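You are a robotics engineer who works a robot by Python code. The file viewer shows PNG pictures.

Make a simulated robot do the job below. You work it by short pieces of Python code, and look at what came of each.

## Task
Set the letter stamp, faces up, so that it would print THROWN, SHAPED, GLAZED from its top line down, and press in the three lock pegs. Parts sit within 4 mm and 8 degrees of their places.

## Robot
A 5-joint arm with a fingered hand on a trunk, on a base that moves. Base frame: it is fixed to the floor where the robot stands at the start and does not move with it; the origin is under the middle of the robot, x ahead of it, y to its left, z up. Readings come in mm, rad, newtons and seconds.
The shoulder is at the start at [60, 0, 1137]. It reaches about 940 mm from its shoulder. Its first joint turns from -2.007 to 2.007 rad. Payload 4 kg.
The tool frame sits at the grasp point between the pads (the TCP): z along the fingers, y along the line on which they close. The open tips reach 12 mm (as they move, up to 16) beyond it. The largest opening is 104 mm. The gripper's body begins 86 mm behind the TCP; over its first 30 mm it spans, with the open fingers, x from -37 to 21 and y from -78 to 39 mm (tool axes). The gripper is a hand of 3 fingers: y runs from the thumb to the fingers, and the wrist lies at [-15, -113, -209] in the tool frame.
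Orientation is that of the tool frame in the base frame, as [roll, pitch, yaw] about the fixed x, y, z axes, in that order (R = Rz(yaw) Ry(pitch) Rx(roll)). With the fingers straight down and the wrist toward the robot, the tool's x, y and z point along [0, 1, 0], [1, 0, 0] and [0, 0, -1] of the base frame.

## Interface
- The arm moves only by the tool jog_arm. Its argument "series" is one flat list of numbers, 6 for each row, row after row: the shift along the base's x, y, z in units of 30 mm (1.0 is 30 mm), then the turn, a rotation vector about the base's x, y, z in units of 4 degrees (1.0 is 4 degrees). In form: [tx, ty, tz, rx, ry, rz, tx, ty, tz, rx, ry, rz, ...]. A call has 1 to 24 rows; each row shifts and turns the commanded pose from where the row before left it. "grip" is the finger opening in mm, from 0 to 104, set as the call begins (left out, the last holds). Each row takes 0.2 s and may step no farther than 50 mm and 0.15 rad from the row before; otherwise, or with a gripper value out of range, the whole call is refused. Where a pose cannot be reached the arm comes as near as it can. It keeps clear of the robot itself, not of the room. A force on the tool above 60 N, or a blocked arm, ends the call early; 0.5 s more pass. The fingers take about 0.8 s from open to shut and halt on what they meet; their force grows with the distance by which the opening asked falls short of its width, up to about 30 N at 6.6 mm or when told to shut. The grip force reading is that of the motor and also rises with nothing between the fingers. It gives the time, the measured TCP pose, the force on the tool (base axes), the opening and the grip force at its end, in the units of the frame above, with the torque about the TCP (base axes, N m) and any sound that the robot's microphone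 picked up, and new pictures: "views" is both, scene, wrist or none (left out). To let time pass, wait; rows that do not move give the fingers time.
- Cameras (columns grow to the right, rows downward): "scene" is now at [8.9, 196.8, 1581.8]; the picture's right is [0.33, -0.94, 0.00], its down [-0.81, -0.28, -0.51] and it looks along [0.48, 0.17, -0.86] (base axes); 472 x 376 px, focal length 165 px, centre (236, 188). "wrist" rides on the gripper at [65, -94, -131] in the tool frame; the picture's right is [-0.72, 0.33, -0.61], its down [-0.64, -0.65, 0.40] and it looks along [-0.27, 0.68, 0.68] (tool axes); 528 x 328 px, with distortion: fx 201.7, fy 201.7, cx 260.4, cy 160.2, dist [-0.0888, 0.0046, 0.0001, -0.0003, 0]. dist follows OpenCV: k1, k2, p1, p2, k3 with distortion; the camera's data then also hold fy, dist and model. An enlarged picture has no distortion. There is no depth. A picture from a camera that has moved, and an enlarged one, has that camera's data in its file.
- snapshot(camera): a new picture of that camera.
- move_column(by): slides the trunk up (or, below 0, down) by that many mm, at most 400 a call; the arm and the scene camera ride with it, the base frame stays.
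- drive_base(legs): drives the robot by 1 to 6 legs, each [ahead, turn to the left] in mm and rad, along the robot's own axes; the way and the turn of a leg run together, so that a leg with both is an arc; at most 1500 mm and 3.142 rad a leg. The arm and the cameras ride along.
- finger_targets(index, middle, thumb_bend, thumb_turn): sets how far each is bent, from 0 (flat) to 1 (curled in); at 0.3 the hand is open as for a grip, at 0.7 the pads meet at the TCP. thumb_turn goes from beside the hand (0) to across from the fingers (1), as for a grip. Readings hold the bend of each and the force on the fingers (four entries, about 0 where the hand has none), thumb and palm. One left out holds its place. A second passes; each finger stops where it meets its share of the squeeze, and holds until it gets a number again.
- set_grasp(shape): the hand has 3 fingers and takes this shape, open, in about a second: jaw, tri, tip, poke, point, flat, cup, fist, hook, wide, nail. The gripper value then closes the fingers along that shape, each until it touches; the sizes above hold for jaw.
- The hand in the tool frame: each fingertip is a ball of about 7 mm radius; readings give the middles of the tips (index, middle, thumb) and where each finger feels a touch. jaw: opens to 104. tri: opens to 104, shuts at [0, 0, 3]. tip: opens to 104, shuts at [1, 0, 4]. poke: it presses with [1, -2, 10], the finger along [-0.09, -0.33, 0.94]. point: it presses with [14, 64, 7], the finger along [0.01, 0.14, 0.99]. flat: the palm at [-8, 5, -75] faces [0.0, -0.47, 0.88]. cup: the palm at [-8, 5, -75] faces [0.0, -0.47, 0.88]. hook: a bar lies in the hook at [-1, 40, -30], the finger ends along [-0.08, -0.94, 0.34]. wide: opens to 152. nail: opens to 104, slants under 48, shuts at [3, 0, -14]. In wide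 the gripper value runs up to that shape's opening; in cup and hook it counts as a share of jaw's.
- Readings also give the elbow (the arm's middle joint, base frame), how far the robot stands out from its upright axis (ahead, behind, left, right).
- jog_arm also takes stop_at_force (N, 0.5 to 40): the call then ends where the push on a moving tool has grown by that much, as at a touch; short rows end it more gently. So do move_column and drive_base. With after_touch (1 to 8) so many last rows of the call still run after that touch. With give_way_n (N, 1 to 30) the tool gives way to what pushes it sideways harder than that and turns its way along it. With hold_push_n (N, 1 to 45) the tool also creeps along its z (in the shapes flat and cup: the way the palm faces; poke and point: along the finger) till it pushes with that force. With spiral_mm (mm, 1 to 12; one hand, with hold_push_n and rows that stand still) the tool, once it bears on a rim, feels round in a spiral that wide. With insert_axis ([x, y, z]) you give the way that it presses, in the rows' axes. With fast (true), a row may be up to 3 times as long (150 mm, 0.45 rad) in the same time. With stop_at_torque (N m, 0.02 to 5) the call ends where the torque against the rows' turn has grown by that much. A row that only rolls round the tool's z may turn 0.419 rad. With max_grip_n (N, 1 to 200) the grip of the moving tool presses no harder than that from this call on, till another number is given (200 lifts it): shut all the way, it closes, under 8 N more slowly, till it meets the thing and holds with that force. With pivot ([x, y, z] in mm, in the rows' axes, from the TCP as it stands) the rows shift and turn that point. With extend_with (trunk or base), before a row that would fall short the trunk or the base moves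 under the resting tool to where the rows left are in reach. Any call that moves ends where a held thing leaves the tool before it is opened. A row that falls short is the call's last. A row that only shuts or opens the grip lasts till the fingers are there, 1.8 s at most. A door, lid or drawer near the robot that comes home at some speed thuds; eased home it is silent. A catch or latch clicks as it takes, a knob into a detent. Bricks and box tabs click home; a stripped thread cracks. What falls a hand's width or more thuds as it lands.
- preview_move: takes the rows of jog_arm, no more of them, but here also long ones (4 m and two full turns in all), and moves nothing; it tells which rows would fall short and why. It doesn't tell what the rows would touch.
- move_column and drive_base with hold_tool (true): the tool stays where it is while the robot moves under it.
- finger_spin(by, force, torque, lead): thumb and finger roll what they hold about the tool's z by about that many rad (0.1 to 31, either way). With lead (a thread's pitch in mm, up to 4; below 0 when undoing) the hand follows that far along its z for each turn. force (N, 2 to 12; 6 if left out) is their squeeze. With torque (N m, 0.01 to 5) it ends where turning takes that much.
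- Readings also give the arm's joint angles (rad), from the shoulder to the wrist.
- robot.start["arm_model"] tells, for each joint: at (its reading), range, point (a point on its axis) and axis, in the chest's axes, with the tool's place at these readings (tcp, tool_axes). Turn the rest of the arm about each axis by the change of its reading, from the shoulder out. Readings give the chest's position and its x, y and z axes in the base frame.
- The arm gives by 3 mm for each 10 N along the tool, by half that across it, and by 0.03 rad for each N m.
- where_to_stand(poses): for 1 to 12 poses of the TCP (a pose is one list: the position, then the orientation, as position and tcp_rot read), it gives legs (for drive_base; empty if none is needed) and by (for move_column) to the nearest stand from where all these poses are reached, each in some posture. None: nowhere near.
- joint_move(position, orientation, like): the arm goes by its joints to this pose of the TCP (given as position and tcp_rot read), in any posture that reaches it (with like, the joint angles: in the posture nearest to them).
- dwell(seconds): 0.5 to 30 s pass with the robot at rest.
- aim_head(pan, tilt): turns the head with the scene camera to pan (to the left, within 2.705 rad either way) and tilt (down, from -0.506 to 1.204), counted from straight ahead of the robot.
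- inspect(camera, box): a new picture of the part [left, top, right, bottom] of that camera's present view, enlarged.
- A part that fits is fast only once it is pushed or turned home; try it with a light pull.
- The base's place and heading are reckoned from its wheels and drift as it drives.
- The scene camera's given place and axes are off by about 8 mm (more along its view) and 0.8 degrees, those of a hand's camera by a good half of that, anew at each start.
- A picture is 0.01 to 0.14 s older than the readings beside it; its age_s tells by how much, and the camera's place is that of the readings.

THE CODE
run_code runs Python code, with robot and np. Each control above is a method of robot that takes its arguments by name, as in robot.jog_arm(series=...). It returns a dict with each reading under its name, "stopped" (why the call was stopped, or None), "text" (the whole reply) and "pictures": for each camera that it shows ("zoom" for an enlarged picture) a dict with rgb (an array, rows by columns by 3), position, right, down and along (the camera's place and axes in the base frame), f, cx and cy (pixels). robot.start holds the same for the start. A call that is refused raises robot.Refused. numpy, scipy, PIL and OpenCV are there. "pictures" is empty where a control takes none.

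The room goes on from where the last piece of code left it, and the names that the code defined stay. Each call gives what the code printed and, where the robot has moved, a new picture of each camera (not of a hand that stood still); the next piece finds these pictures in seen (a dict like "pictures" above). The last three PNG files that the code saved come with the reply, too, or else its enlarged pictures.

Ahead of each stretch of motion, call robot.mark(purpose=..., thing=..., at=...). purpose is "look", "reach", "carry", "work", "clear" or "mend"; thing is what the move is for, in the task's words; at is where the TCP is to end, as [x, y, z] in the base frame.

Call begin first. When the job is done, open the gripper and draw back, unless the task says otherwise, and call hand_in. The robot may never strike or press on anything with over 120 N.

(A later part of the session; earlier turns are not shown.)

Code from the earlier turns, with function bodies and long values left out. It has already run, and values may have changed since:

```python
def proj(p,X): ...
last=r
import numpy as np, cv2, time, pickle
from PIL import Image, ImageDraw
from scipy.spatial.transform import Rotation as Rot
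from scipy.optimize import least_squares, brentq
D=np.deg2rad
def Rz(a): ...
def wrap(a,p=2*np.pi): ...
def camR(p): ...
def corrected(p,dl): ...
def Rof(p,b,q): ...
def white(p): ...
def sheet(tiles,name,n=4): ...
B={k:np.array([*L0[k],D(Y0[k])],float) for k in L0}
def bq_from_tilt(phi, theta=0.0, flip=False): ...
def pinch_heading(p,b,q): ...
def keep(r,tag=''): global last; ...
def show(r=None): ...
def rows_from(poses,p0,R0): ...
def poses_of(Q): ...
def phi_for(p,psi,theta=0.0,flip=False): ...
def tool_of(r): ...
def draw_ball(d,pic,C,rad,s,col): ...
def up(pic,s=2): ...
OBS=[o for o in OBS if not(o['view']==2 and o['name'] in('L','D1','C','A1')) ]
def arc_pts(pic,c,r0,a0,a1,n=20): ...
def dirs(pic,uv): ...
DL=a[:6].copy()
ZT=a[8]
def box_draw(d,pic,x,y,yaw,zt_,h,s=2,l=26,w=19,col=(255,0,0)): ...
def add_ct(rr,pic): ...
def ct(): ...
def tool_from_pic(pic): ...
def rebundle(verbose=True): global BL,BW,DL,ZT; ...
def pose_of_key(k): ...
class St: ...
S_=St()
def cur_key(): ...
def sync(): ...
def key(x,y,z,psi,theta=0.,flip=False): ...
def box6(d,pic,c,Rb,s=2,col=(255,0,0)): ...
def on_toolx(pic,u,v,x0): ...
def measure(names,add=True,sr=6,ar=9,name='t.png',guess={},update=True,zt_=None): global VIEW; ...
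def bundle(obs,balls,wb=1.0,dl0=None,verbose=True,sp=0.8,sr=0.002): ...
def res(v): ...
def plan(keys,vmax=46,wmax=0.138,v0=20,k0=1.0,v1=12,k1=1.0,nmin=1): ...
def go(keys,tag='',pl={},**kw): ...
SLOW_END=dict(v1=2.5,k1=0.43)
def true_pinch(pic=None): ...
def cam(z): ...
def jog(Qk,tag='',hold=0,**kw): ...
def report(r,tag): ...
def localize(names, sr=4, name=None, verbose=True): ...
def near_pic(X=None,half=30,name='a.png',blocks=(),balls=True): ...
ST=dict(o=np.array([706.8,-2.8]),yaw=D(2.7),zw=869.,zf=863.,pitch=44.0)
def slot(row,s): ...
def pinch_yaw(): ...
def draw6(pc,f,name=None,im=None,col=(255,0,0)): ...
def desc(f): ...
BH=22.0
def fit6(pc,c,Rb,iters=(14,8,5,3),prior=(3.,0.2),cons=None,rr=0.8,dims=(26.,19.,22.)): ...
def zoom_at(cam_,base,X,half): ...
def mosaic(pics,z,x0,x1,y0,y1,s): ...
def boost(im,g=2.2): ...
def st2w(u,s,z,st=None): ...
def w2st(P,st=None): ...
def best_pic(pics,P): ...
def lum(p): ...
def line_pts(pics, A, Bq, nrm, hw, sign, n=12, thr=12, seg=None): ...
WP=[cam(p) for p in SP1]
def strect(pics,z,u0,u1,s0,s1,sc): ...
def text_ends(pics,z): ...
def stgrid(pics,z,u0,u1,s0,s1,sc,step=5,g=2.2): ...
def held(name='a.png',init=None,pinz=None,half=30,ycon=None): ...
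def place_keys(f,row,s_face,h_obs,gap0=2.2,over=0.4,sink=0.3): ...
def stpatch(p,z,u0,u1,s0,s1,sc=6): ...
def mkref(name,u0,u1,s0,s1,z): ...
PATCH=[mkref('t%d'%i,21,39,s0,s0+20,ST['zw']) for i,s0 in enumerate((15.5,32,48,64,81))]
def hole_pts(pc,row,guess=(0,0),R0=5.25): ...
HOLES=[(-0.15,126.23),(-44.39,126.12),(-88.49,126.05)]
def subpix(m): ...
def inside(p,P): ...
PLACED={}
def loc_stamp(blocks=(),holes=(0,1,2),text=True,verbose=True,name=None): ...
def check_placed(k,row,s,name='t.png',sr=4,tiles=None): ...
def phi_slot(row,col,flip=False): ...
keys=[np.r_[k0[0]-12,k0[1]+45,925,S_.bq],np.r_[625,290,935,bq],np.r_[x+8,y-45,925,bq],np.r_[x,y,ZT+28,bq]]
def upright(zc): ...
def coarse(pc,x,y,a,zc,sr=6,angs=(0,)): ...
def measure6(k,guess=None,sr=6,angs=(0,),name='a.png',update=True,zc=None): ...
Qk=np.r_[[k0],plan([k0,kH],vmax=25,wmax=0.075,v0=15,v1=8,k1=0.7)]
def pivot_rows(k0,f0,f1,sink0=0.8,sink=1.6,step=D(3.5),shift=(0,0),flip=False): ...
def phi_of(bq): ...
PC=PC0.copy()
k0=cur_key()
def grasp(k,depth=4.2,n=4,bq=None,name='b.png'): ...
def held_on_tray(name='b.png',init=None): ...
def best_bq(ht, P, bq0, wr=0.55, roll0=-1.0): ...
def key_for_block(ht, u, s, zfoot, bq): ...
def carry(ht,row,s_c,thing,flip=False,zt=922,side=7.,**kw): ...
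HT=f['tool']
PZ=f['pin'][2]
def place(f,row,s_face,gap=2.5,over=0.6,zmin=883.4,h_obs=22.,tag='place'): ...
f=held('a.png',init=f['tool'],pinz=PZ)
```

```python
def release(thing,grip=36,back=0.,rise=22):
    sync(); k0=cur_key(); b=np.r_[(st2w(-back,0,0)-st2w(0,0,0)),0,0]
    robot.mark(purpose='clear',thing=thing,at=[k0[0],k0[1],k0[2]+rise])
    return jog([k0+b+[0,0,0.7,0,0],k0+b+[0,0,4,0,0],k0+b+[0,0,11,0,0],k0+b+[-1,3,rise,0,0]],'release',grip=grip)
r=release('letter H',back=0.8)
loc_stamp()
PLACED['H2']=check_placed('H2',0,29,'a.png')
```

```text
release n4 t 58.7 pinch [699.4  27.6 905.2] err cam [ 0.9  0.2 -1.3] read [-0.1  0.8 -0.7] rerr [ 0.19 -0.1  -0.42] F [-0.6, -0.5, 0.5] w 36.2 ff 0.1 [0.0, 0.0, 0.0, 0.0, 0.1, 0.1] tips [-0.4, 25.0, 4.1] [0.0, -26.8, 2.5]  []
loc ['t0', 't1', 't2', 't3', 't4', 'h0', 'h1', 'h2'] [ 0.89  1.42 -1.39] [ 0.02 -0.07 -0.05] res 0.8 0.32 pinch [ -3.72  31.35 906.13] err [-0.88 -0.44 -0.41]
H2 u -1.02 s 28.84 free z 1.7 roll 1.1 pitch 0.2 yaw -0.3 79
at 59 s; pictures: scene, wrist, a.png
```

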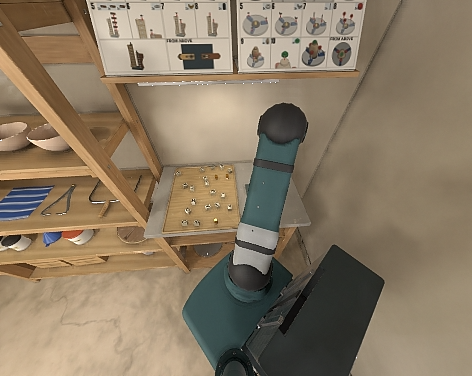

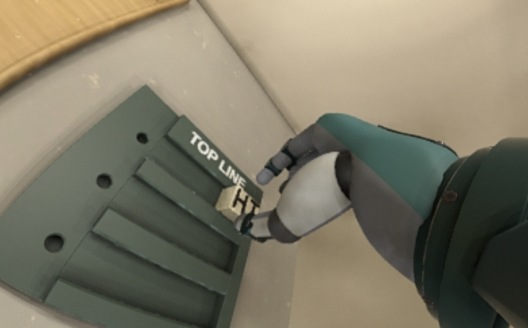

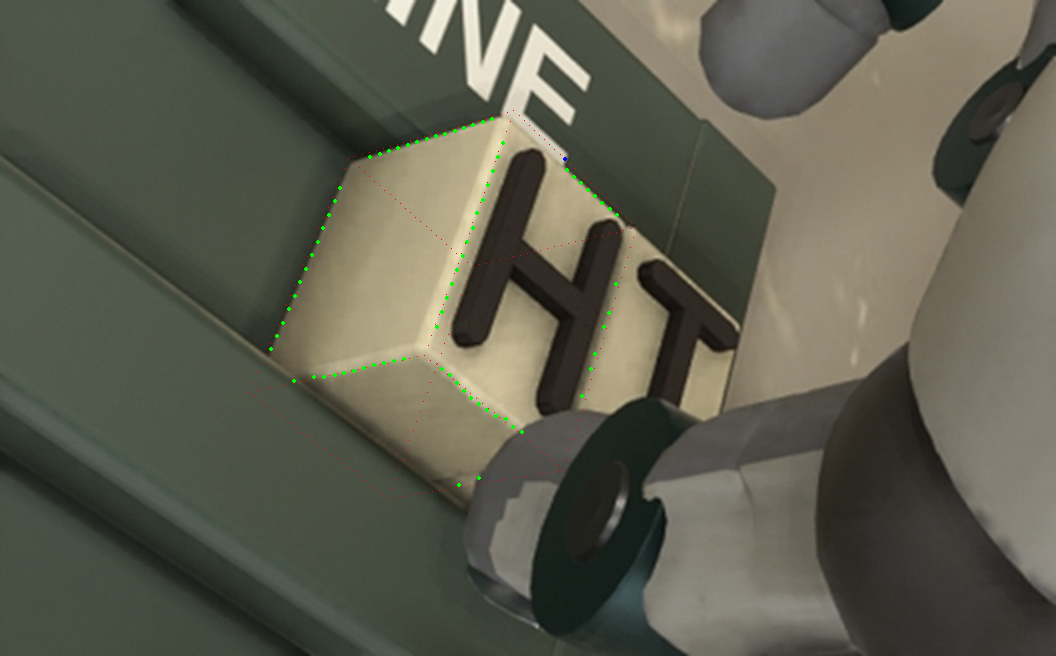

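```python
dl_=-camR(S_.pic)@np.array([0.4,1.25,-0.55]); print(dl_)
sync()
ST['o']=ST['o']+dl_[:2]; ST['zw']+=dl_[2]; ST['zf']+=dl_[2]
for pt in PATCH: pt['z']=ST['zw']
S_.p=S_.p+dl_; S_.v=S_.v-np.r_[0.4,1.25,-0.55,0,0,0]
print(ST)
B['O']=np.array([490.7,469.1,D(91.5)]); B['D2']=np.array([560.1,464.2,D(50.5)])
ONTRAY=[k for k in B if k not in('T','H2')]
def go(keys,tag='',pl={},**kw):
    K=[cur_key()]+[np.array(k,float) for k in keys]; Qk=plan(K,**pl); sc=1.0
    while len(Qk)>24-kw.get('hold',0):
        sc*=1.06; p2=dict(pl); p2.update(vmax=46*sc,wmax=0.138*sc); Qk=plan(K,**p2); kw['fast']=True
        if sc>1.9: raise RuntimeError('too long')
    if sc>1: print('speed x%.2f'%sc)
    return jog(Qk,tag,**kw)
# rough hand model for clearance checks (tool axes; centre, radius)
def hand_spheres(w=40):
    h=w/2+7.3
    return [((0,h,4),8.5),((0,h+4,-8),9),((0,h+10,-25),9),((2,h+14,-48),11),((0,-h,3),8.5),((0,-h-9,-17),13),((2,-h-12,-46),14),((5,-40,-75),24),((-9,-4,-48),8),((-11,3,-30),9),((-12,24,-22),9),((-12,38,-50),11),((-2,20,-95),30),((-5,-30,-110),32),((65,-94,-131),22),((35,-100,-160),14)]
PEGS={'p1':np.array([795.,331]),'p2':np.array([799.,264]),'p3':np.array([494.,318])}
def clearance(Qk,skip=(),w=40):
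    worst={}
    for k in Qk:
        p,R=pose_of_key(k)
        for i,(c,rad) in enumerate(hand_spheres(w)):
            X=p+R@np.array(c,float); worst['floor']=min(worst.get('floor',(99,0)),(round(X[2]-rad-(ZT-22),1),i))
            for n in ONTRAY:
                if n in skip: continue
                l=Rz(B[n][2]).T@(X-[B[n][0],B[n][1],ZT-10]); d=np.linalg.norm(np.maximum(np.abs(l)-[13,9.5,12],0))-rad
                if d<12: worst[n]=min(worst.get(n,(99,0)),(round(d,1),i))
            for n,P in PEGS.items():
                if n in skip: continue
                d=np.hypot(max(np.linalg.norm(X[:2]-P)-9,0),max(X[2]-(ZT+18),0))-rad
                if d<12: worst[n]=min(worst.get(n,(99,0)),(round(d,1),i))
    return {k:(float(v[0]),v[1]) for k,v in worst.items()}
x,y,a=B['R']; kR=key(x,y,ZT-4,a,flip=True); f1=phi_for(kR[:3],a,0,True); print(np.degrees(kR[3:]),np.degrees(f1),np.degrees(phi_slot(0,2)))
print(clearance(pivot_rows(kR,f1,phi_slot(0,2),flip=True),skip=['R']))
k0=cur_key(); mid=(k0[3:]+kR[3:])/2
keys=[np.r_[k0[0]-12,k0[1]+30,935,k0[3:]+0.05*(kR[3:]-k0[3:])],np.r_[600,230,965,mid],np.r_[x+8,y-18,935,k0[3:]+0.97*(kR[3:]-k0[3:])],np.r_[x,y,ZT+26,kR[3:]]]
Qk=plan([k0]+keys,v0=20,v1=10,k1=0.7); print(len(Qk),clearance(Qk))
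print(robot.preview_move(series=rows_from([pose_of_key(k) for k in list(Qk[::2])+[Qk[-1],kR]],S_.p,S_.R))['text'])
```

```text
[ 1.13080442  0.82589711 -0.2533285 ]
{'o': array([704.14160614,  -3.35413058]), 'yaw': np.float64(0.05235987755982989), 'zw': np.float64(872.1466715000943), 'zf': np.float64(865.1466715000943), 'pitch': 44.05}
Traceback (most recent call last):
  File "code52", line 37, in <module>
    x,y,a=B['R']; kR=key(x,y,ZT-4,a,flip=True); f1=phi_for(kR[:3],a,0,True); print(np.degrees(kR[3:]),np.degrees(f1),np.degrees(phi_slot(0,2)))
                     ~~~^^^^^^^^^^^^^^^^^^^^^^
  File "code17", line 49, in key
    return np.r_[x,y,z,bq_from_tilt(phi_for([x,y,z],psi,theta,flip),theta,flip)]
                                    ~~~~~~~^^^^^^^^^^^^^^^^^^^^^^^^
  File "code12", line 4, in phi_for
    return brentq(lambda f: wrap(pinch_heading(p,*bq_from_tilt(f,theta,flip))-h,np.pi)-tgt,-1.3,1.3)
ValueError: f(a) and f(b) must have different signs
at 59 s; pictures: none, as the robot has not moved
```

```python
x,y,a=B['R']; kR=key(x,y,ZT-4,a); f1=phi_for(kR[:3],a); f2=phi_slot(0,2,True); print(np.degrees(kR[3:]),np.degrees(f1),np.degrees(f2),np.degrees(bq_from_tilt(f2,0,True)))
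print([[round(np.degrees(phi_slot(r_,c,True)),1) for c in range(6)] for r_ in range(3)],[[round(np.degrees(phi_slot(r_,c)),1) for c in range(6)] for r_ in range(3)])
print(clearance(pivot_rows(kR,f1,f2),skip=['R']))
k0=cur_key(); mid=(k0[3:]+kR[3:])/2
keys=[np.r_[k0[0]-18,k0[1]+35,925,k0[3:]],np.r_[600,230,940,mid],np.r_[x+12,y-25,925,kR[3:]],np.r_[x,y,ZT+26,kR[3:]]]
Qk=plan([k0]+keys,v0=20,v1=10,k1=0.7); print(len(Qk),clearance(Qk))
kP=np.r_[slot(0,48),884,bq_from_tilt(f2,0,True)]
for kk in ([*Qk,kR,np.r_[kR[:3],bq_from_tilt(f2)]],[np.r_[kP[:2],950,(k0[3:]+kP[3:])/2],kP]):
    print(robot.preview_move(series=rows_from([pose_of_key(k) for k in kk],S_.p,S_.R))['text'])
```

```text
[ 33.50393647 -60.07501425] 46.27501648080664 15.594837323732467 [129.71542296 155.11782643]
[[np.float64(19.5), np.float64(17.6), np.float64(15.6), np.float64(13.7), np.float64(11.7), np.float64(9.8)], [np.float64(21.9), np.float64(19.6), np.float64(17.4), np.float64(15.2), np.float64(13.1), np.float64(10.9)], [np.float64(24.8), np.float64(22.2), np.float64(19.7), np.float64(17.2), np.float64(14.8), np.float64(12.3)]] [[np.float64(18.6), np.float64(17.0), np.float64(15.4), np.float64(13.8), np.float64(12.2), np.float64(10.6)], [np.float64(20.4), np.float64(18.6), np.float64(16.8), np.float64(15.1), np.float64(13.3), np.float64(11.6)], [np.float64(22.5), np.float64(20.5), np.float64(18.6), np.float64(16.6), np.float64(14.7), np.float64(12.8)]]
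{'floor': (7.6, 0), 'O': (3.6, 1)}
15 {'floor': (39.5, 0)}
would fall short: row 6, 7, 8, 9, 10, 11, 12, 13, 14, 15, 16, 17 (row 6: joint 3 at its end (1 is at the shoulder); short by 21.0 mm and 0.087 rad; the last pose is in reach with the trunk moved by 100.0 mm; with extend_with the robot looks for a place from which the rows are in reach)
fingertips at the last pose, as now bent (base frame): [[504.0, 432.0, 875.0], [484.0, 410.0, 927.0], [477.0, 389.0, 876.0]]
would fall short: row 1, 2 (row 1: the arm can't take that pose from this posture; short by 43.0 mm and 1.606 rad; another posture of the arm reaches the last pose; with extend_with the robot looks for a place from which the rows are in reach)
fingertips at the last pose, as now bent (base frame): [[676.0, 44.0, 884.0], [706.0, 40.0, 936.0], [727.0, 46.0, 885.0]]
at 59 s; pictures: scene, wrist
```

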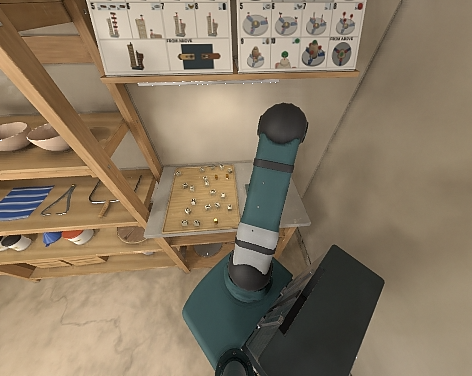

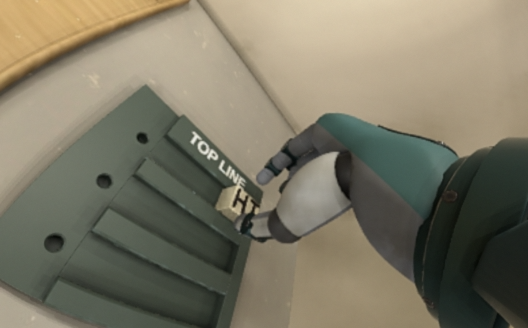

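```python
robot.mark(purpose='reach',thing='letter R',at=[*B['R'][:2],ZT-4])
r=keep(robot.move_column(by=170,hold_tool=True),'column'); show(); print(r['chest position'])
S_.pic=robot.snapshot(camera='wrist')['pictures']['wrist']; S_.v=np.zeros(6); loc_stamp(); sync()
p,R=tool_from_pic(S_.pic); print(np.degrees(Rot.from_matrix(R@S_.R.T).as_rotvec()).round(2))
x,y,a=B['R']; k0=cur_key()
keys=[np.r_[k0[0]-18,k0[1]+35,925,k0[3:]],np.r_[600,230,940,mid],np.r_[x+12,y-25,925,kR[3:]],np.r_[x,y,ZT+26,kR[3:]]]
Qk=plan([k0]+keys,v0=20,v1=10,k1=0.7)
print(robot.preview_move(series=rows_from([pose_of_key(k) for k in [*Qk,kR,np.r_[kR[:3],bq_from_tilt(f2)],np.r_[kR[:2],920,bq_from_tilt(f2)]]],S_.p,S_.R))['text'])
r=go(keys,'to R',pl=dict(v0=20,v1=10,k1=0.7),grip=46)
f=measure6('R',update=False); g=measure6('O',update=False,name='b.png')
```

```text
t 61.8 p [700.4, 28.0, 908.1] rot [3.077, 0.224, 1.496] F [0.7, -0.1, -0.5] w 36.2 ff 0.1 [0.0, 0.1, 0.0, 0.1, 0.0, 0.0] tips [[-0.4, 25.0, 4.1], [-10.0, -4.0, -47.7], [0.0, -26.8, 2.5]] j [1.07, 1.005, 0.0, 2.014, 0.0, -0.616, -0.339] stop None
[165.1, 150.4, 1306.7]
loc ['t0', 't1', 't2', 't3', 't4', 'h0', 'h1', 'h2'] [ 0.47  0.29 -0.93] [ 0.03 -0.05 -0.04] res 1.0 0.36 pinch [ -3.75  31.09 905.35] err [ 0.26  0.06 -1.19]
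[ 0.2  -0.06 -0.44]
every row is in reach
fingertips at the last pose, as now bent (base frame): [[503.0, 432.0, 919.0], [483.0, 410.0, 972.0], [476.0, 389.0, 920.0]]
to R n15 t 65.3 pinch [489.4 409.2 902.3] err cam [ 1.2 -1.  -2.6] read [ 0.3  0.4 -1.2] rerr [-0.04 -0.06 -0.21] F [-0.4, -0.2, -0.6] w 44.8 ff 0.1 [0.0, 0.1, 0.0, 0.1, 0.1, 0.1] tips [-0.3, 30.3, 4.3] [0.8, -31.3, 3.6]  []
R [488.93 412.03] yaw -94.8 moved [0.8 1.9] turned -0.7 inl 85/85 rms 0.10
O [491.  470.8] yaw 90.6 moved [0.3 1.7] turned -0.9 inl 85/88 rms 0.10
at 65 s; pictures: scene, wrist, a.png, b.png
```

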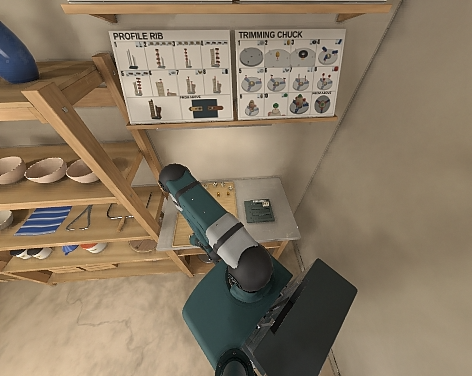

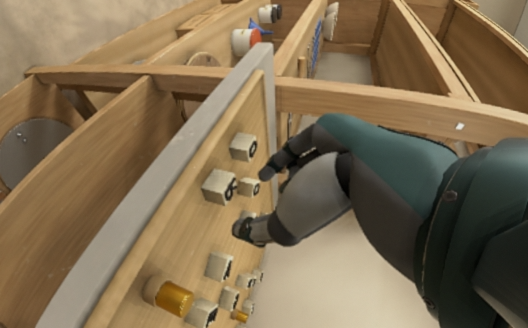

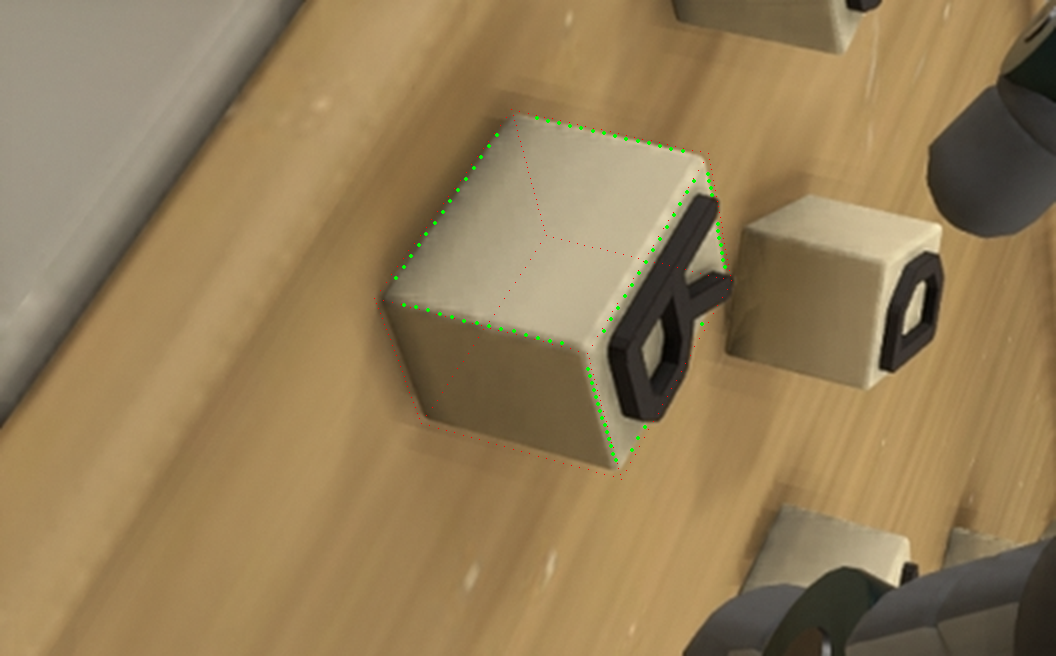

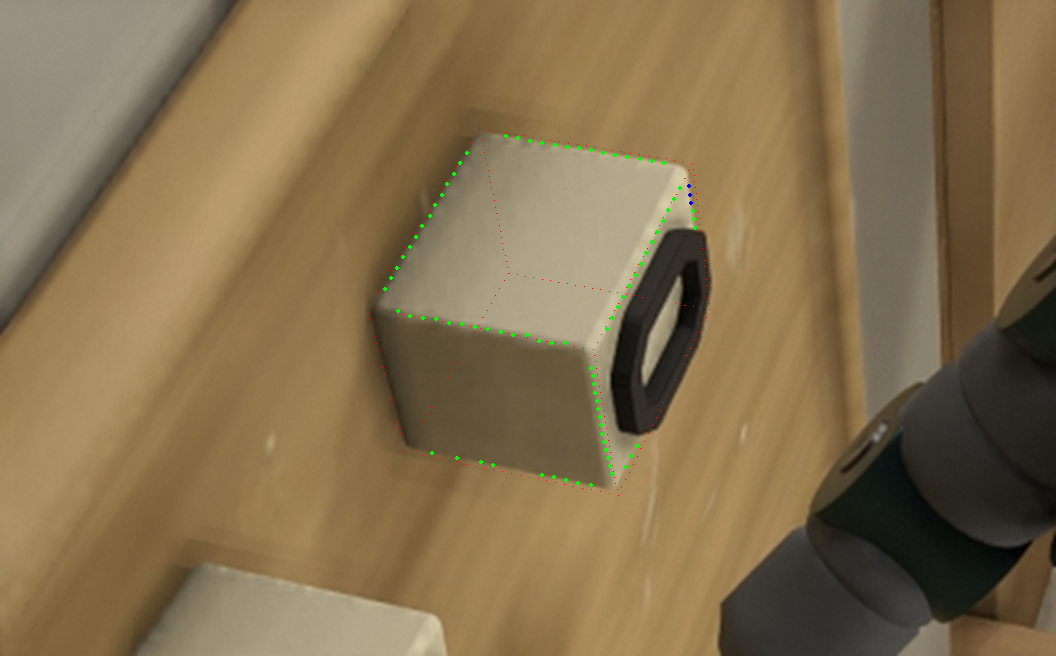

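```python
def level(c,Rb): return [Rb[0,2]/0.001,Rb[1,2]/0.001]
LM=[]
def loc6(names=None,nmax=6,verbose=True,skip=()):
    S_.v=np.zeros(6); base=S_.pic; cand=[]
    for k in (names or ONTRAY):
        if k in skip: continue
        X=np.r_[B[k][:2],ZT-11]; d=X-base['position']; dep=d@base['along']
        if dep<20: continue
        u,v=proj(base,X); sz=20*base['f']/dep
        if np.linalg.norm(d)/dep>1.9 or not(sz<u<528-sz and sz<v<328-sz): continue
        if u>225 and 100<v<260 and not(u<250 and v<205): continue
        if u>380: continue
        cand.append((np.linalg.norm(d),k))
    obs=[]
    for _,k in sorted(cand)[:nmax]:
        X=np.r_[B[k][:2],ZT-11]; z=zoom_at('wrist',base,X,27)
        if z is None: continue
        pc=cam(z)
        try: f=fit6(pc,X,Rz(B[k][2]),cons=level,iters=(18,10,6,3))
        except Exception: continue
        if f['inl'].sum()<55 or f['inl'].mean()<0.88 or abs(wrap(np.arctan2(f['R'][1,0],f['R'][0,0])-B[k][2]))>D(3): continue
        obs.append((k,z,proj(pc,f['c']),X,np.linalg.norm(f['c']-pc['position'])))
    if not obs: print('no landmarks'); return
    def res(v):
        out=[v[:3]/1.0,v[3:]/0.002]
        for k,z,uv,X,rg in obs:
            pc=corrected(z,DL+v); d=dirs(pc,uv[None])[0]; e=X-pc['position']; out+=[(e-d*(e@d))/0.4,[(e@d-rg)/(0.015*rg)]]
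        return np.concatenate(out)
    s=least_squares(res,np.zeros(6),loss='soft_l1',x_scale=[1,1,1,.002,.002,.002]); S_.v=s.x
    LM.append(dict(pic={k:v for k,v in base.items() if k!='rgb'},obs=[(k,camR(corrected(z,DL)).T@dirs(corrected(z,DL),uv[None])[0],X,rg) for k,z,uv,X,rg in obs]))
    if verbose: print('loc',[o[0] for o in obs],s.x[:3].round(2),np.degrees(s.x[3:]).round(2),'res',np.abs(s.fun[6:]).reshape(-1,4).max(1).round(1),'err',(true_pinch()-S_.aim[:3]).round(2))
loc6()
f=measure6('R',update=False,name=None)
```

```text
loc ['R', 'O', 'A2', 'D2', 'G'] [-0.32  0.71 -2.12] [-0.06  0.03 -0.07] res [1.  0.4 1.  0.7 0.9] err [ 0.29 -3.05 -2.01]
R [488.99 410.66] yaw -94.5 moved [0.9 0.5] turned -0.3 inl 84/84 rms 0.07
at 65 s; pictures: 284_zoom.png, 285_zoom.png, 286_zoom.png
```

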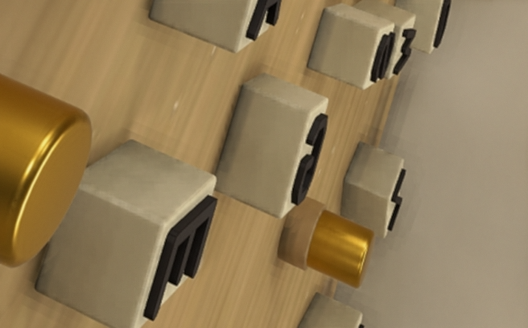

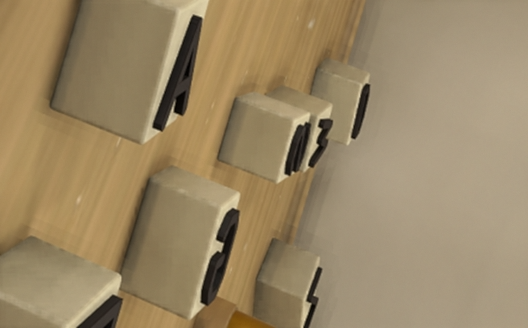

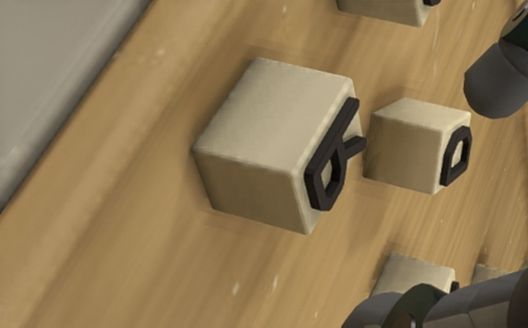

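```python
al=np.mean([ [o for o in OBS if o['view']==v][0]['pic']['along'] for v in (1,2,3,4)],0); sh=-2*al; print(sh)
DL[2]-=2
for k in B: B[k][:2]+=sh[:2]
for k in PEGS: PEGS[k]=PEGS[k]+sh[:2]
ZT+=sh[2]
sh2=-2*np.array(WP[0]['along']); print(sh2)
ST['o']=ST['o']+sh2[:2]; ST['zw']+=sh2[2]; ST['zf']+=sh2[2]
for pt in PATCH: pt['z']=ST['zw']
ZMIN=9.7; DEPTH=5.3
loc6(); f=measure6('R',name=None); sync()
x,y,a=B['R']; kR=key(x,y,ZT-4.0,a)
r=go([kR],'down',pl=dict(v0=8,**SLOW_END))
loc6(); z=near_pic(blocks=[B['R']])
```

```text
[-1.6637  -0.01535  1.0581 ]
[-1.4169578   0.86582107  1.11471273]
loc ['R', 'O', 'A2', 'D2', 'G', 'S'] [ 0.38 -0.22 -1.95] [-0.07  0.06 -0.03] res [0.6 0.3 1.  0.7 1.  0.9] err [-0.15 -2.07 -1.49]
R [487.15 410.44] yaw -94.6 moved [0.7 0.3] turned -0.4 inl 85/85 rms 0.07
down n5 t 66.6 pinch [487.5 413.3 878.1] err cam [0.4 2.9 2.1] read [1.4 2.1 1.9] rerr [-0.09 -0.2   0.2 ] F [0.6, 0.4, -0.6] w 44.8 ff 0.1 [0.0, 0.0, 0.0, 0.0, 0.1, 0.0] tips [-0.3, 30.3, 4.3] [0.8, -31.3, 3.6]  []
loc ['R', 'A2', 'S'] [-0.89  0.62 -0.71] [-0.08  0.02 -0.04] res [0.9 0.8 0.8] err [0.37 1.53 1.7 ]
at 67 s; pictures: scene, wrist, a.png
```

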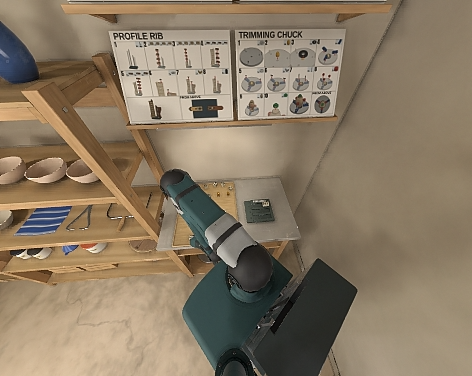

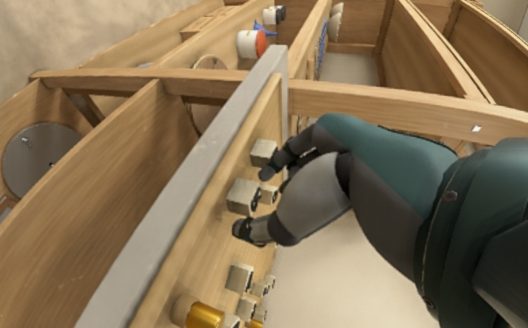

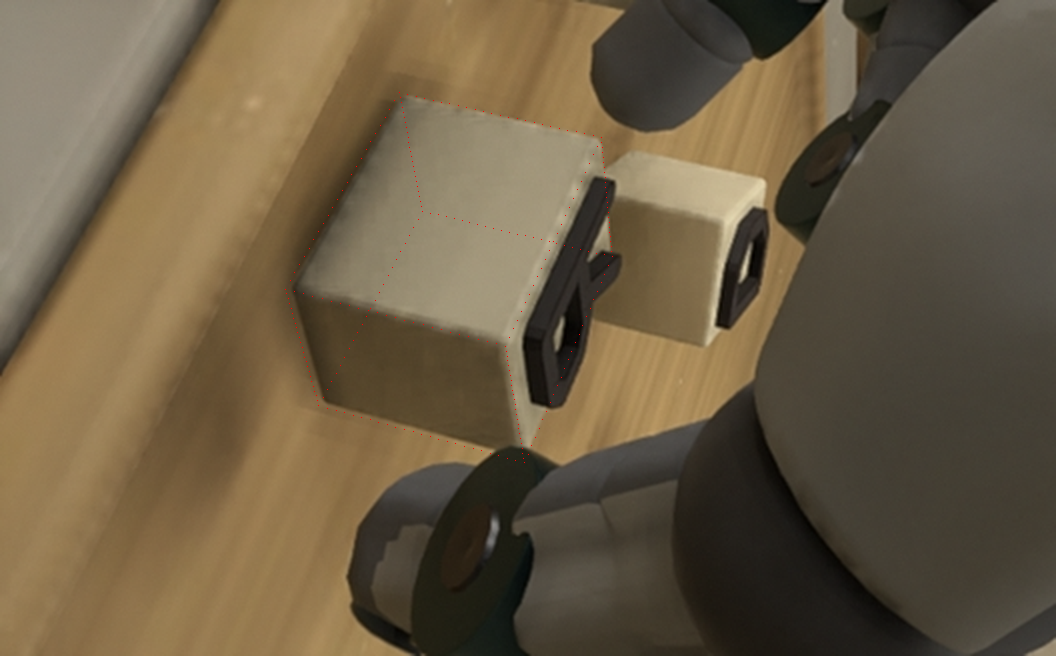

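```python
def cmd_pos():
    t=robot.preview_move(series=[0]*6); T=np.array([v for k,v in t.items() if k.startswith('fingertips')][0])
    return (T-np.array(last['fingertips'])@S_.R.T).mean(0)
ERR=[]
def logerr(tag):
    c=cmd_pos()+S_.R@PC; p2,R2=tool_of(last)
    ERR.append(dict(tag=tag,cmd=c,vis=true_pinch(),read=p2+R2@PC,j=last['joint angles'],dj=getattr(S_,'dj',None),bq=S_.bq.copy()))
    print('  vs commanded: vis',(true_pinch()-c).round(1),'read',(p2+R2@PC-c).round(1))
def sync(g=1.0): S_.p=S_.p+g*(true_pinch()-S_.R@PC-S_.p)
logerr('R down')
sync(0.8); kR=np.r_[B['R'][:2],ZT-4.0,S_.bq]
r=jog([kR],'close',hold=3,grip=0,max_grip_n=3)
loc6(skip=['R']); logerr('close'); f=held_on_tray('b.png')
```

```text
vs commanded: vis [ 0.  -0.1  0.3] read [1.1 0.5 0.5]
close n4 t 67.9 pinch [487.7 410.5 877. ] err cam [0.6 0.1 1. ] read [-0.1  0.9  0.4] rerr [-0.21 -0.11  0.07] F [-0.7, -0.6, 0.4] w 21.1 ff 2.9 [2.2, 0.0, 0.1, 0.1, 2.2, 0.0] tips [-0.3, 17.9, 3.9] [0.1, -20.1, 2.9]  ['mean force: [-0.13, -0.02, 0.02]', 'touch: [[-0.4, 12.9, 3.8], -, [-0.1, -12.6, 3.4]]']
loc ['A2', 'S'] [-0.49 -0.51 -0.31] [-0.02  0.02 -0.02] res [1.4 0.9] err [-0.02  0.07  0.59]
  vs commanded: vis [-0.3 -0.2  0.7] read [-0.3  0.6  0.5]
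on tray top [489.49 414.03 880.03] roll 0.1 pitch 0.2 yaw 85.4 h 22.0 inl 58/58 rms 0.06 | pinch in block [-3.63  1.48  7.91] shift 1.3 pinch yaw 85.9 tool c [ 5.    2.22 10.22] tips mid y -1.1 [[-0.4, 12.9, 3.8], None, [-0.1, -12.6, 3.4]]
at 68 s; pictures: scene, wrist, b.png
```

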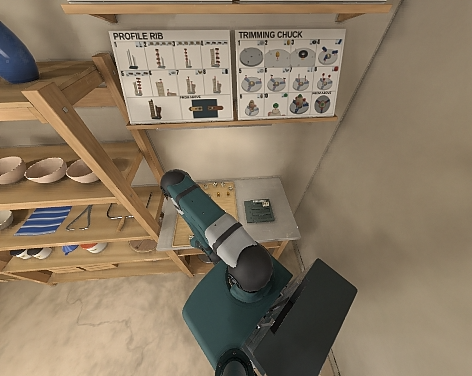

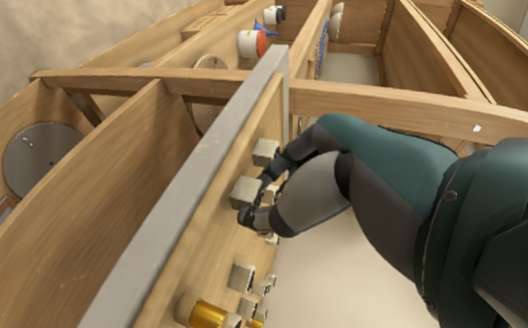

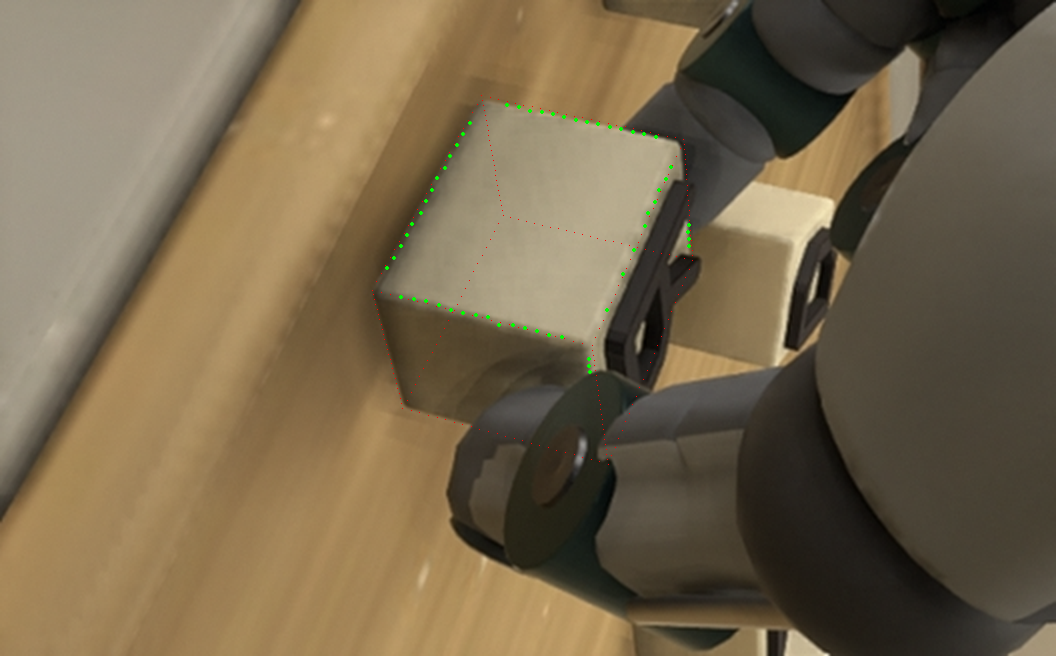

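```python
def sync(g=0.0):
    S_.p=cmd_pos()
    if g: S_.p=S_.p+g*(true_pinch()-S_.R@PC-S_.p)
def held_on_tray(name='b.png',yaw=None):
    p,R=tool_from_pic(corrected(S_.pic,S_.v)); tp=p+R@PC
    z=zoom_at('wrist',S_.pic,tp-[0,0,6],30); pc=cam(z); yc=(last['fingertips'][0][1]+last['fingertips'][2][1])/2
    y=R[:,1]; best=None; a0=np.arctan2(y[1],y[0])
    for dy,da in ((0,0),(-2.5,0),(2.5,0),(0,.1),(0,-.1)):
        f=fit6(pc,np.r_[(tp+y*(yc+1.4+dy))[:2],ZT-BH/2],Rz(a0+da))
        if best is None or f['inl'].sum()>best['inl'].sum()+4: best=f
        if best['inl'].sum()>64: break
    f=best
    if name: draw6(pc,f,name)
    d=f['c']-pc['position']; d/=np.linalg.norm(d); low=np.sort(f['C'][:,2])[:2].mean()
    t1=(ZT-BH-low)/d[2]; t2=(yc+0.4-(R.T@(f['c']-p))[1])/(R.T@d)[1]; w1=(d[2]/0.5)**2; w2=((R.T@d)[1]/0.7)**2
    t=(t1*w1+t2*w2)/(w1+w2); f['c']=f['c']+t*d; f['C']=f['C']+t*d
    f['tool']=(R.T@(f['c']-p),R.T@f['R']); f['pin']=f['R'].T@(tp-f['c'])
    print('on tray',desc(f),'| pinch in block',f['pin'].round(2),'shifts %.1f %.1f'%(t1,t2),'pinch yaw %.1f'%np.degrees(a0),'tool c',f['tool'][0].round(2),'tips mid y %.1f'%yc)
    return f
sync(); k0=cur_key(); f2=phi_slot(0,2,True)
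robot.mark(purpose='work',thing='turn letter R on the tray',at=list(k0[:3]))
r=jog(pivot_rows(k0,phi_of(S_.bq),f2-D(1),sink0=1.3,step=D(4)),'pivot',grip=0,max_grip_n=1)
loc6(skip=['R']); logerr('pivot'); f=held_on_tray('b.png')
```

```text
pivot n9 t 70.1 pinch [488.1 410.7 873.9] err cam [0.7 0.  0.2] read [ 0.3 -0.8  1.3] rerr [ 0.05  0.03 -0.13] F [-1.2, -0.1, -0.1] w 22.1 ff 0.5 [1.8, 0.0, 0.1, 0.1, 1.7, 0.0] tips [-0.3, 17.9, 3.9] [0.1, -19.1, 3.3]  ['touch: [[-0.3, 13.0, 4.1], -, [0.2, -13.3, 3.7]]']
loc ['O', 'E2', 'L', 'P', 'E1'] [-0.63 -0.58 -1.56] [-0.06  0.21 -0.05] res [0.4 0.9 0.7 0.5 0.6] err [-0.51 -0.16  1.23]
  vs commanded: vis [-0.3 -0.6  1.4] read [ 0.5 -1.2  1.5]
on tray top [487.6  412.56 880.57] roll 1.4 pitch 0.0 yaw 58.5 h 22.0 inl 73/75 rms 0.06 | pinch in block [-2.07 -0.6   5.36] shifts -0.3 -2.4 pinch yaw 56.8 tool c [2.52 0.64 8.58] tips mid y -0.6
at 70 s; pictures: scene, wrist, b.png
```

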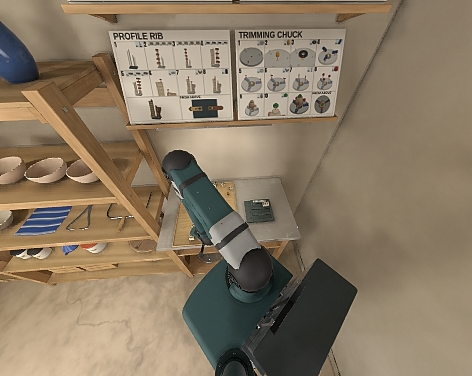

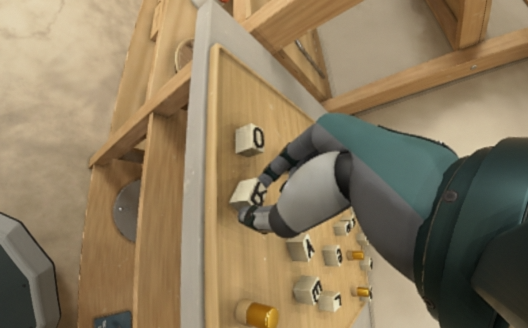

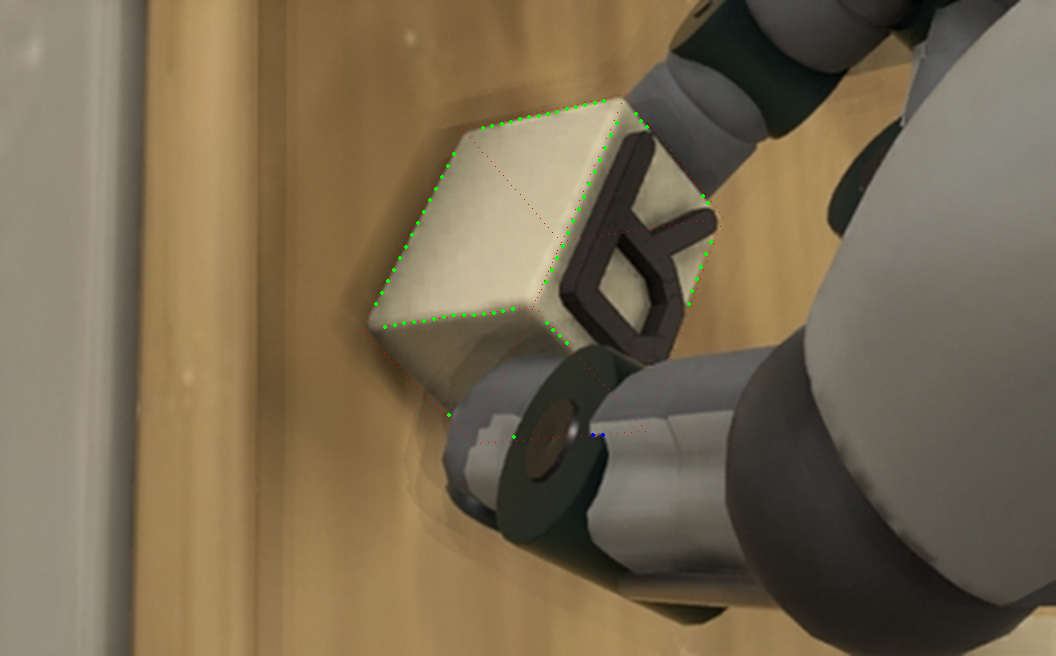

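```python
def carry(ht,row,s_c,thing,flip=False,zt=924,side=7.,hf=13.,du=0.,**kw):
    sync(); k0=cur_key(); u=-ST['pitch']*row+du; P=st2w(u,s_c,884)
    bq0=S_.bq if not flip else np.array([np.pi-S_.bq[0],np.clip(S_.bq[1]-np.pi*np.sign(S_.bq[1]),-2.99,2.99)])
    bq,an=best_bq(ht,P,bq0); print('bq',np.degrees(bq).round(1),'block roll,pitch,yaw',an.round(1))
    kh=key_for_block(ht,u,s_c+side,ST['zf']+hf,bq)
    robot.mark(purpose='carry',thing=thing,at=list(key_for_block(ht,u,s_c,ST['zf'],bq)[:3]))
    dxy=kh[:2]-k0[:2]; L=np.linalg.norm(dxy); e=dxy/L; m=lambda t:S_.bq+t*(bq-S_.bq)
    if flip: keys=[np.r_[k0[:2],k0[2]+22,S_.bq],np.r_[k0[:2]+e*35,935,m(0.04)],np.r_[k0[:2]+dxy/2,955,m(0.52)],np.r_[kh[:2]-e*35,936,m(0.97)],np.r_[kh[:2]-e*5,kh[2]+12,bq],kh]
    else: keys=[np.r_[k0[:2],k0[2]+20,S_.bq],np.r_[k0[:2]+e*45,zt,S_.bq],np.r_[kh[:2]-e*50,zt,bq],np.r_[kh[:2]-e*8,kh[2]+14,bq],kh]
    pl=dict(v0=4,k0=1.1,v1=3,k1=0.6) if not flip else dict(v0=5,k0=1.4,v1=4,k1=0.9)
    print(clearance(plan([k0]+keys,**pl)[2:],w=24))
    return go(keys,'carry',pl=pl,**kw)
ONTRAY.remove('R'); HT=f['tool']; PZ=f['pin'][2]
r=carry(HT,0,48.0,'letter R',flip=True,hf=26,side=5,grip=0,max_grip_n=3)
loc_stamp(); logerr('hover')
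f=held('a.png',init=HT,pinz=PZ); print(w2st(f['C']).round(1)); print(last.get('touch'))
```

```text
bq [129.5 157.3] block roll,pitch,yaw [-1.9  0.1  0.3]
{'floor': (41.9, 0)}
speed x1.59
carry n24 t 75.2 pinch [702.8  49.6 909.6] err cam [ 0.8 -2.1  1. ] read [ 1.3 -1.7  2.3] rerr [-0.03  0.03 -0.23] F [-0.2, 0.1, -0.7] w 20.9 ff 2.6 [3.3, 0.0, 0.0, 0.0, 3.4, 0.0] tips [0.3, 17.7, 3.7] [0.3, -18.3, 2.6]  ['touch: [[-0.8, 13.4, 4.9], -, [0.0, -12.7, 2.7]]']
loc ['t0', 't1', 't2', 't3', 't4', 'h2'] [-2.31 -0.54 -5.03] [0.22 0.24 0.29] res 0.8 0.44 pinch [  5.83  48.03 911.37] err [ 3.74 -6.13  2.78]
  vs commanded: vis [ 3.6 -5.8  2.7] read [ 0.9 -1.6  2.2]
held top [704.51  45.04 917.14] roll 7.8 pitch 0.1 yaw -176.0 h 22.0 inl 54/55 rms 0.06 | pinch in block [-1.56 -1.42  5.36] shift -1.5 pinch yaw -178.1 tool c [3.77 0.01 8.05]
[[ -8.6  37.7 918.4]
 [ -8.9  56.6 915.8]
 [ 17.1  57.  915.9]
 [ 17.4  38.2 918.5]
 [ -8.5  34.7 896.6]
 [ -8.8  53.6 894. ]
 [ 17.2  54.  894.1]
 [ 17.5  35.2 896.7]]
[[-0.8, 13.4, 4.9], None, [0.0, -12.7, 2.7]]
at 75 s; pictures: scene, wrist, a.png
```

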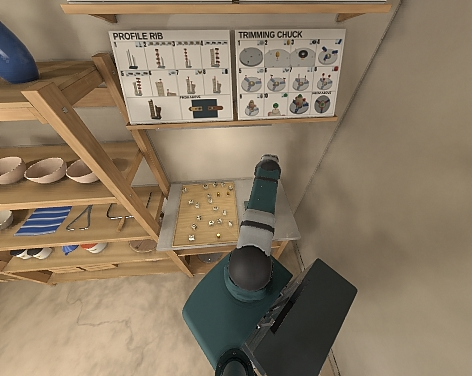

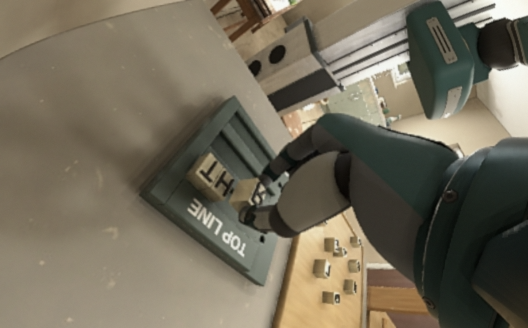

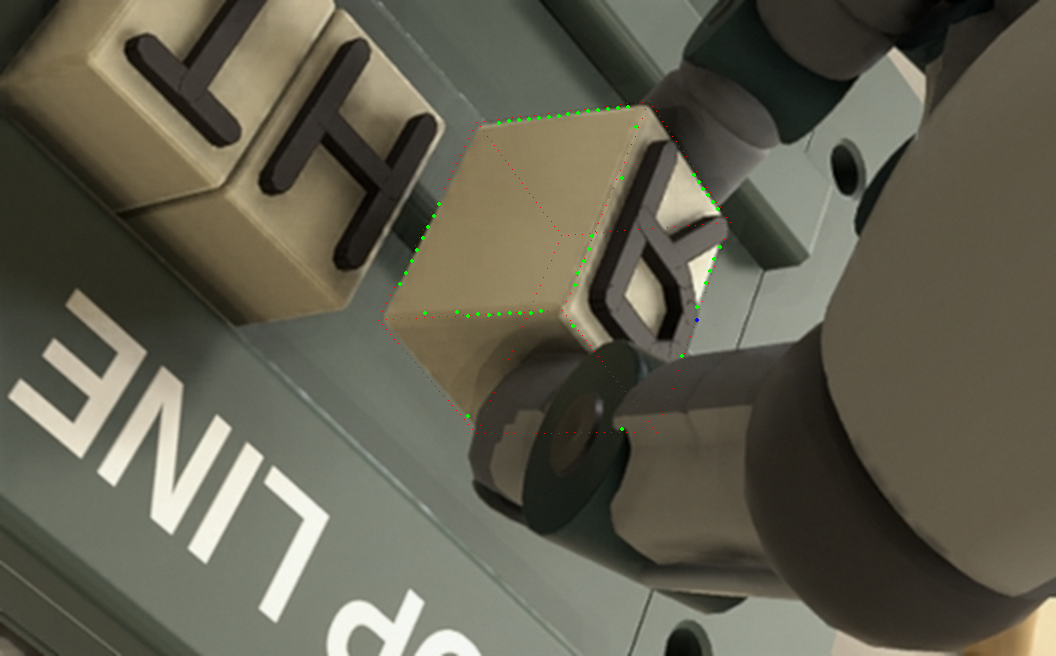

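```python
def stamp_overlay(z,name,blocks=(),extra=None):
    pc=cam(z); im=up(pc); d=ImageDraw.Draw(im)
    def ln(A,Bq,col=(255,0,0)):
        P=st2w(*np.linspace(A,Bq,int(np.linalg.norm(np.subtract(A,Bq))*1.2)+2).T)
        for u,v in (proj(pc,P)+.5)*2: d.point((u,v),fill=col)
    zw,zf=ST['zw'],ST['zf']
    for r_ in range(3):
        u=-ST['pitch']*r_
        for e in(-14.95,14.95): ln((u+e,0,zw),(u+e,115.4,zw))
        for e in(-13.55,13.55): ln((u+e,0,zf),(u+e,115.4,zf),(255,255,0))
        t=np.linspace(0,6.28,30)
        for uu,vv in (proj(pc,st2w(HOLES[r_][0]+5.3*np.cos(t),HOLES[r_][1]+5.3*np.sin(t),zf))+.5)*2: d.point((uu,vv),fill=(255,0,0))
    ln((43,-14.5,zw),(43,115.4,zw)); ln((43.2,115.4,zf),(43.2,155.3,zf)); ln((43.2,155.3,zf),(-115,155.3,zf)); ln((43,115.4,zf),(-115,115.4,zf),(255,255,0))
    for u,s,a in blocks:
        X=st2w(u,s,0); box_draw(d,pc,X[0],X[1],a+ST['yaw'],zf+22,22,col=(0,255,255))
    im.save(name)
z=zoom_at('wrist',S_.pic,st2w(5,45,875),48); stamp_overlay(z,'a.png',[(0,9.6,0),(0,28.7,0)])
z=zoom_at('wrist',S_.pic,st2w(-10,110,868),50); stamp_overlay(z,'b.png')
check_placed('T',0,9.6,None); check_placed('H2',0,28.7,'c.png')
```

```text
T u -1.09 s 9.85 free z -2.2 roll 9.0 pitch 10.4 yaw 4.7 66
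H2 u 0.73 s 27.51 free z 3.4 roll 0.6 pitch 1.0 yaw -0.8 48
at 75 s; pictures: a.png, b.png, c.png
```

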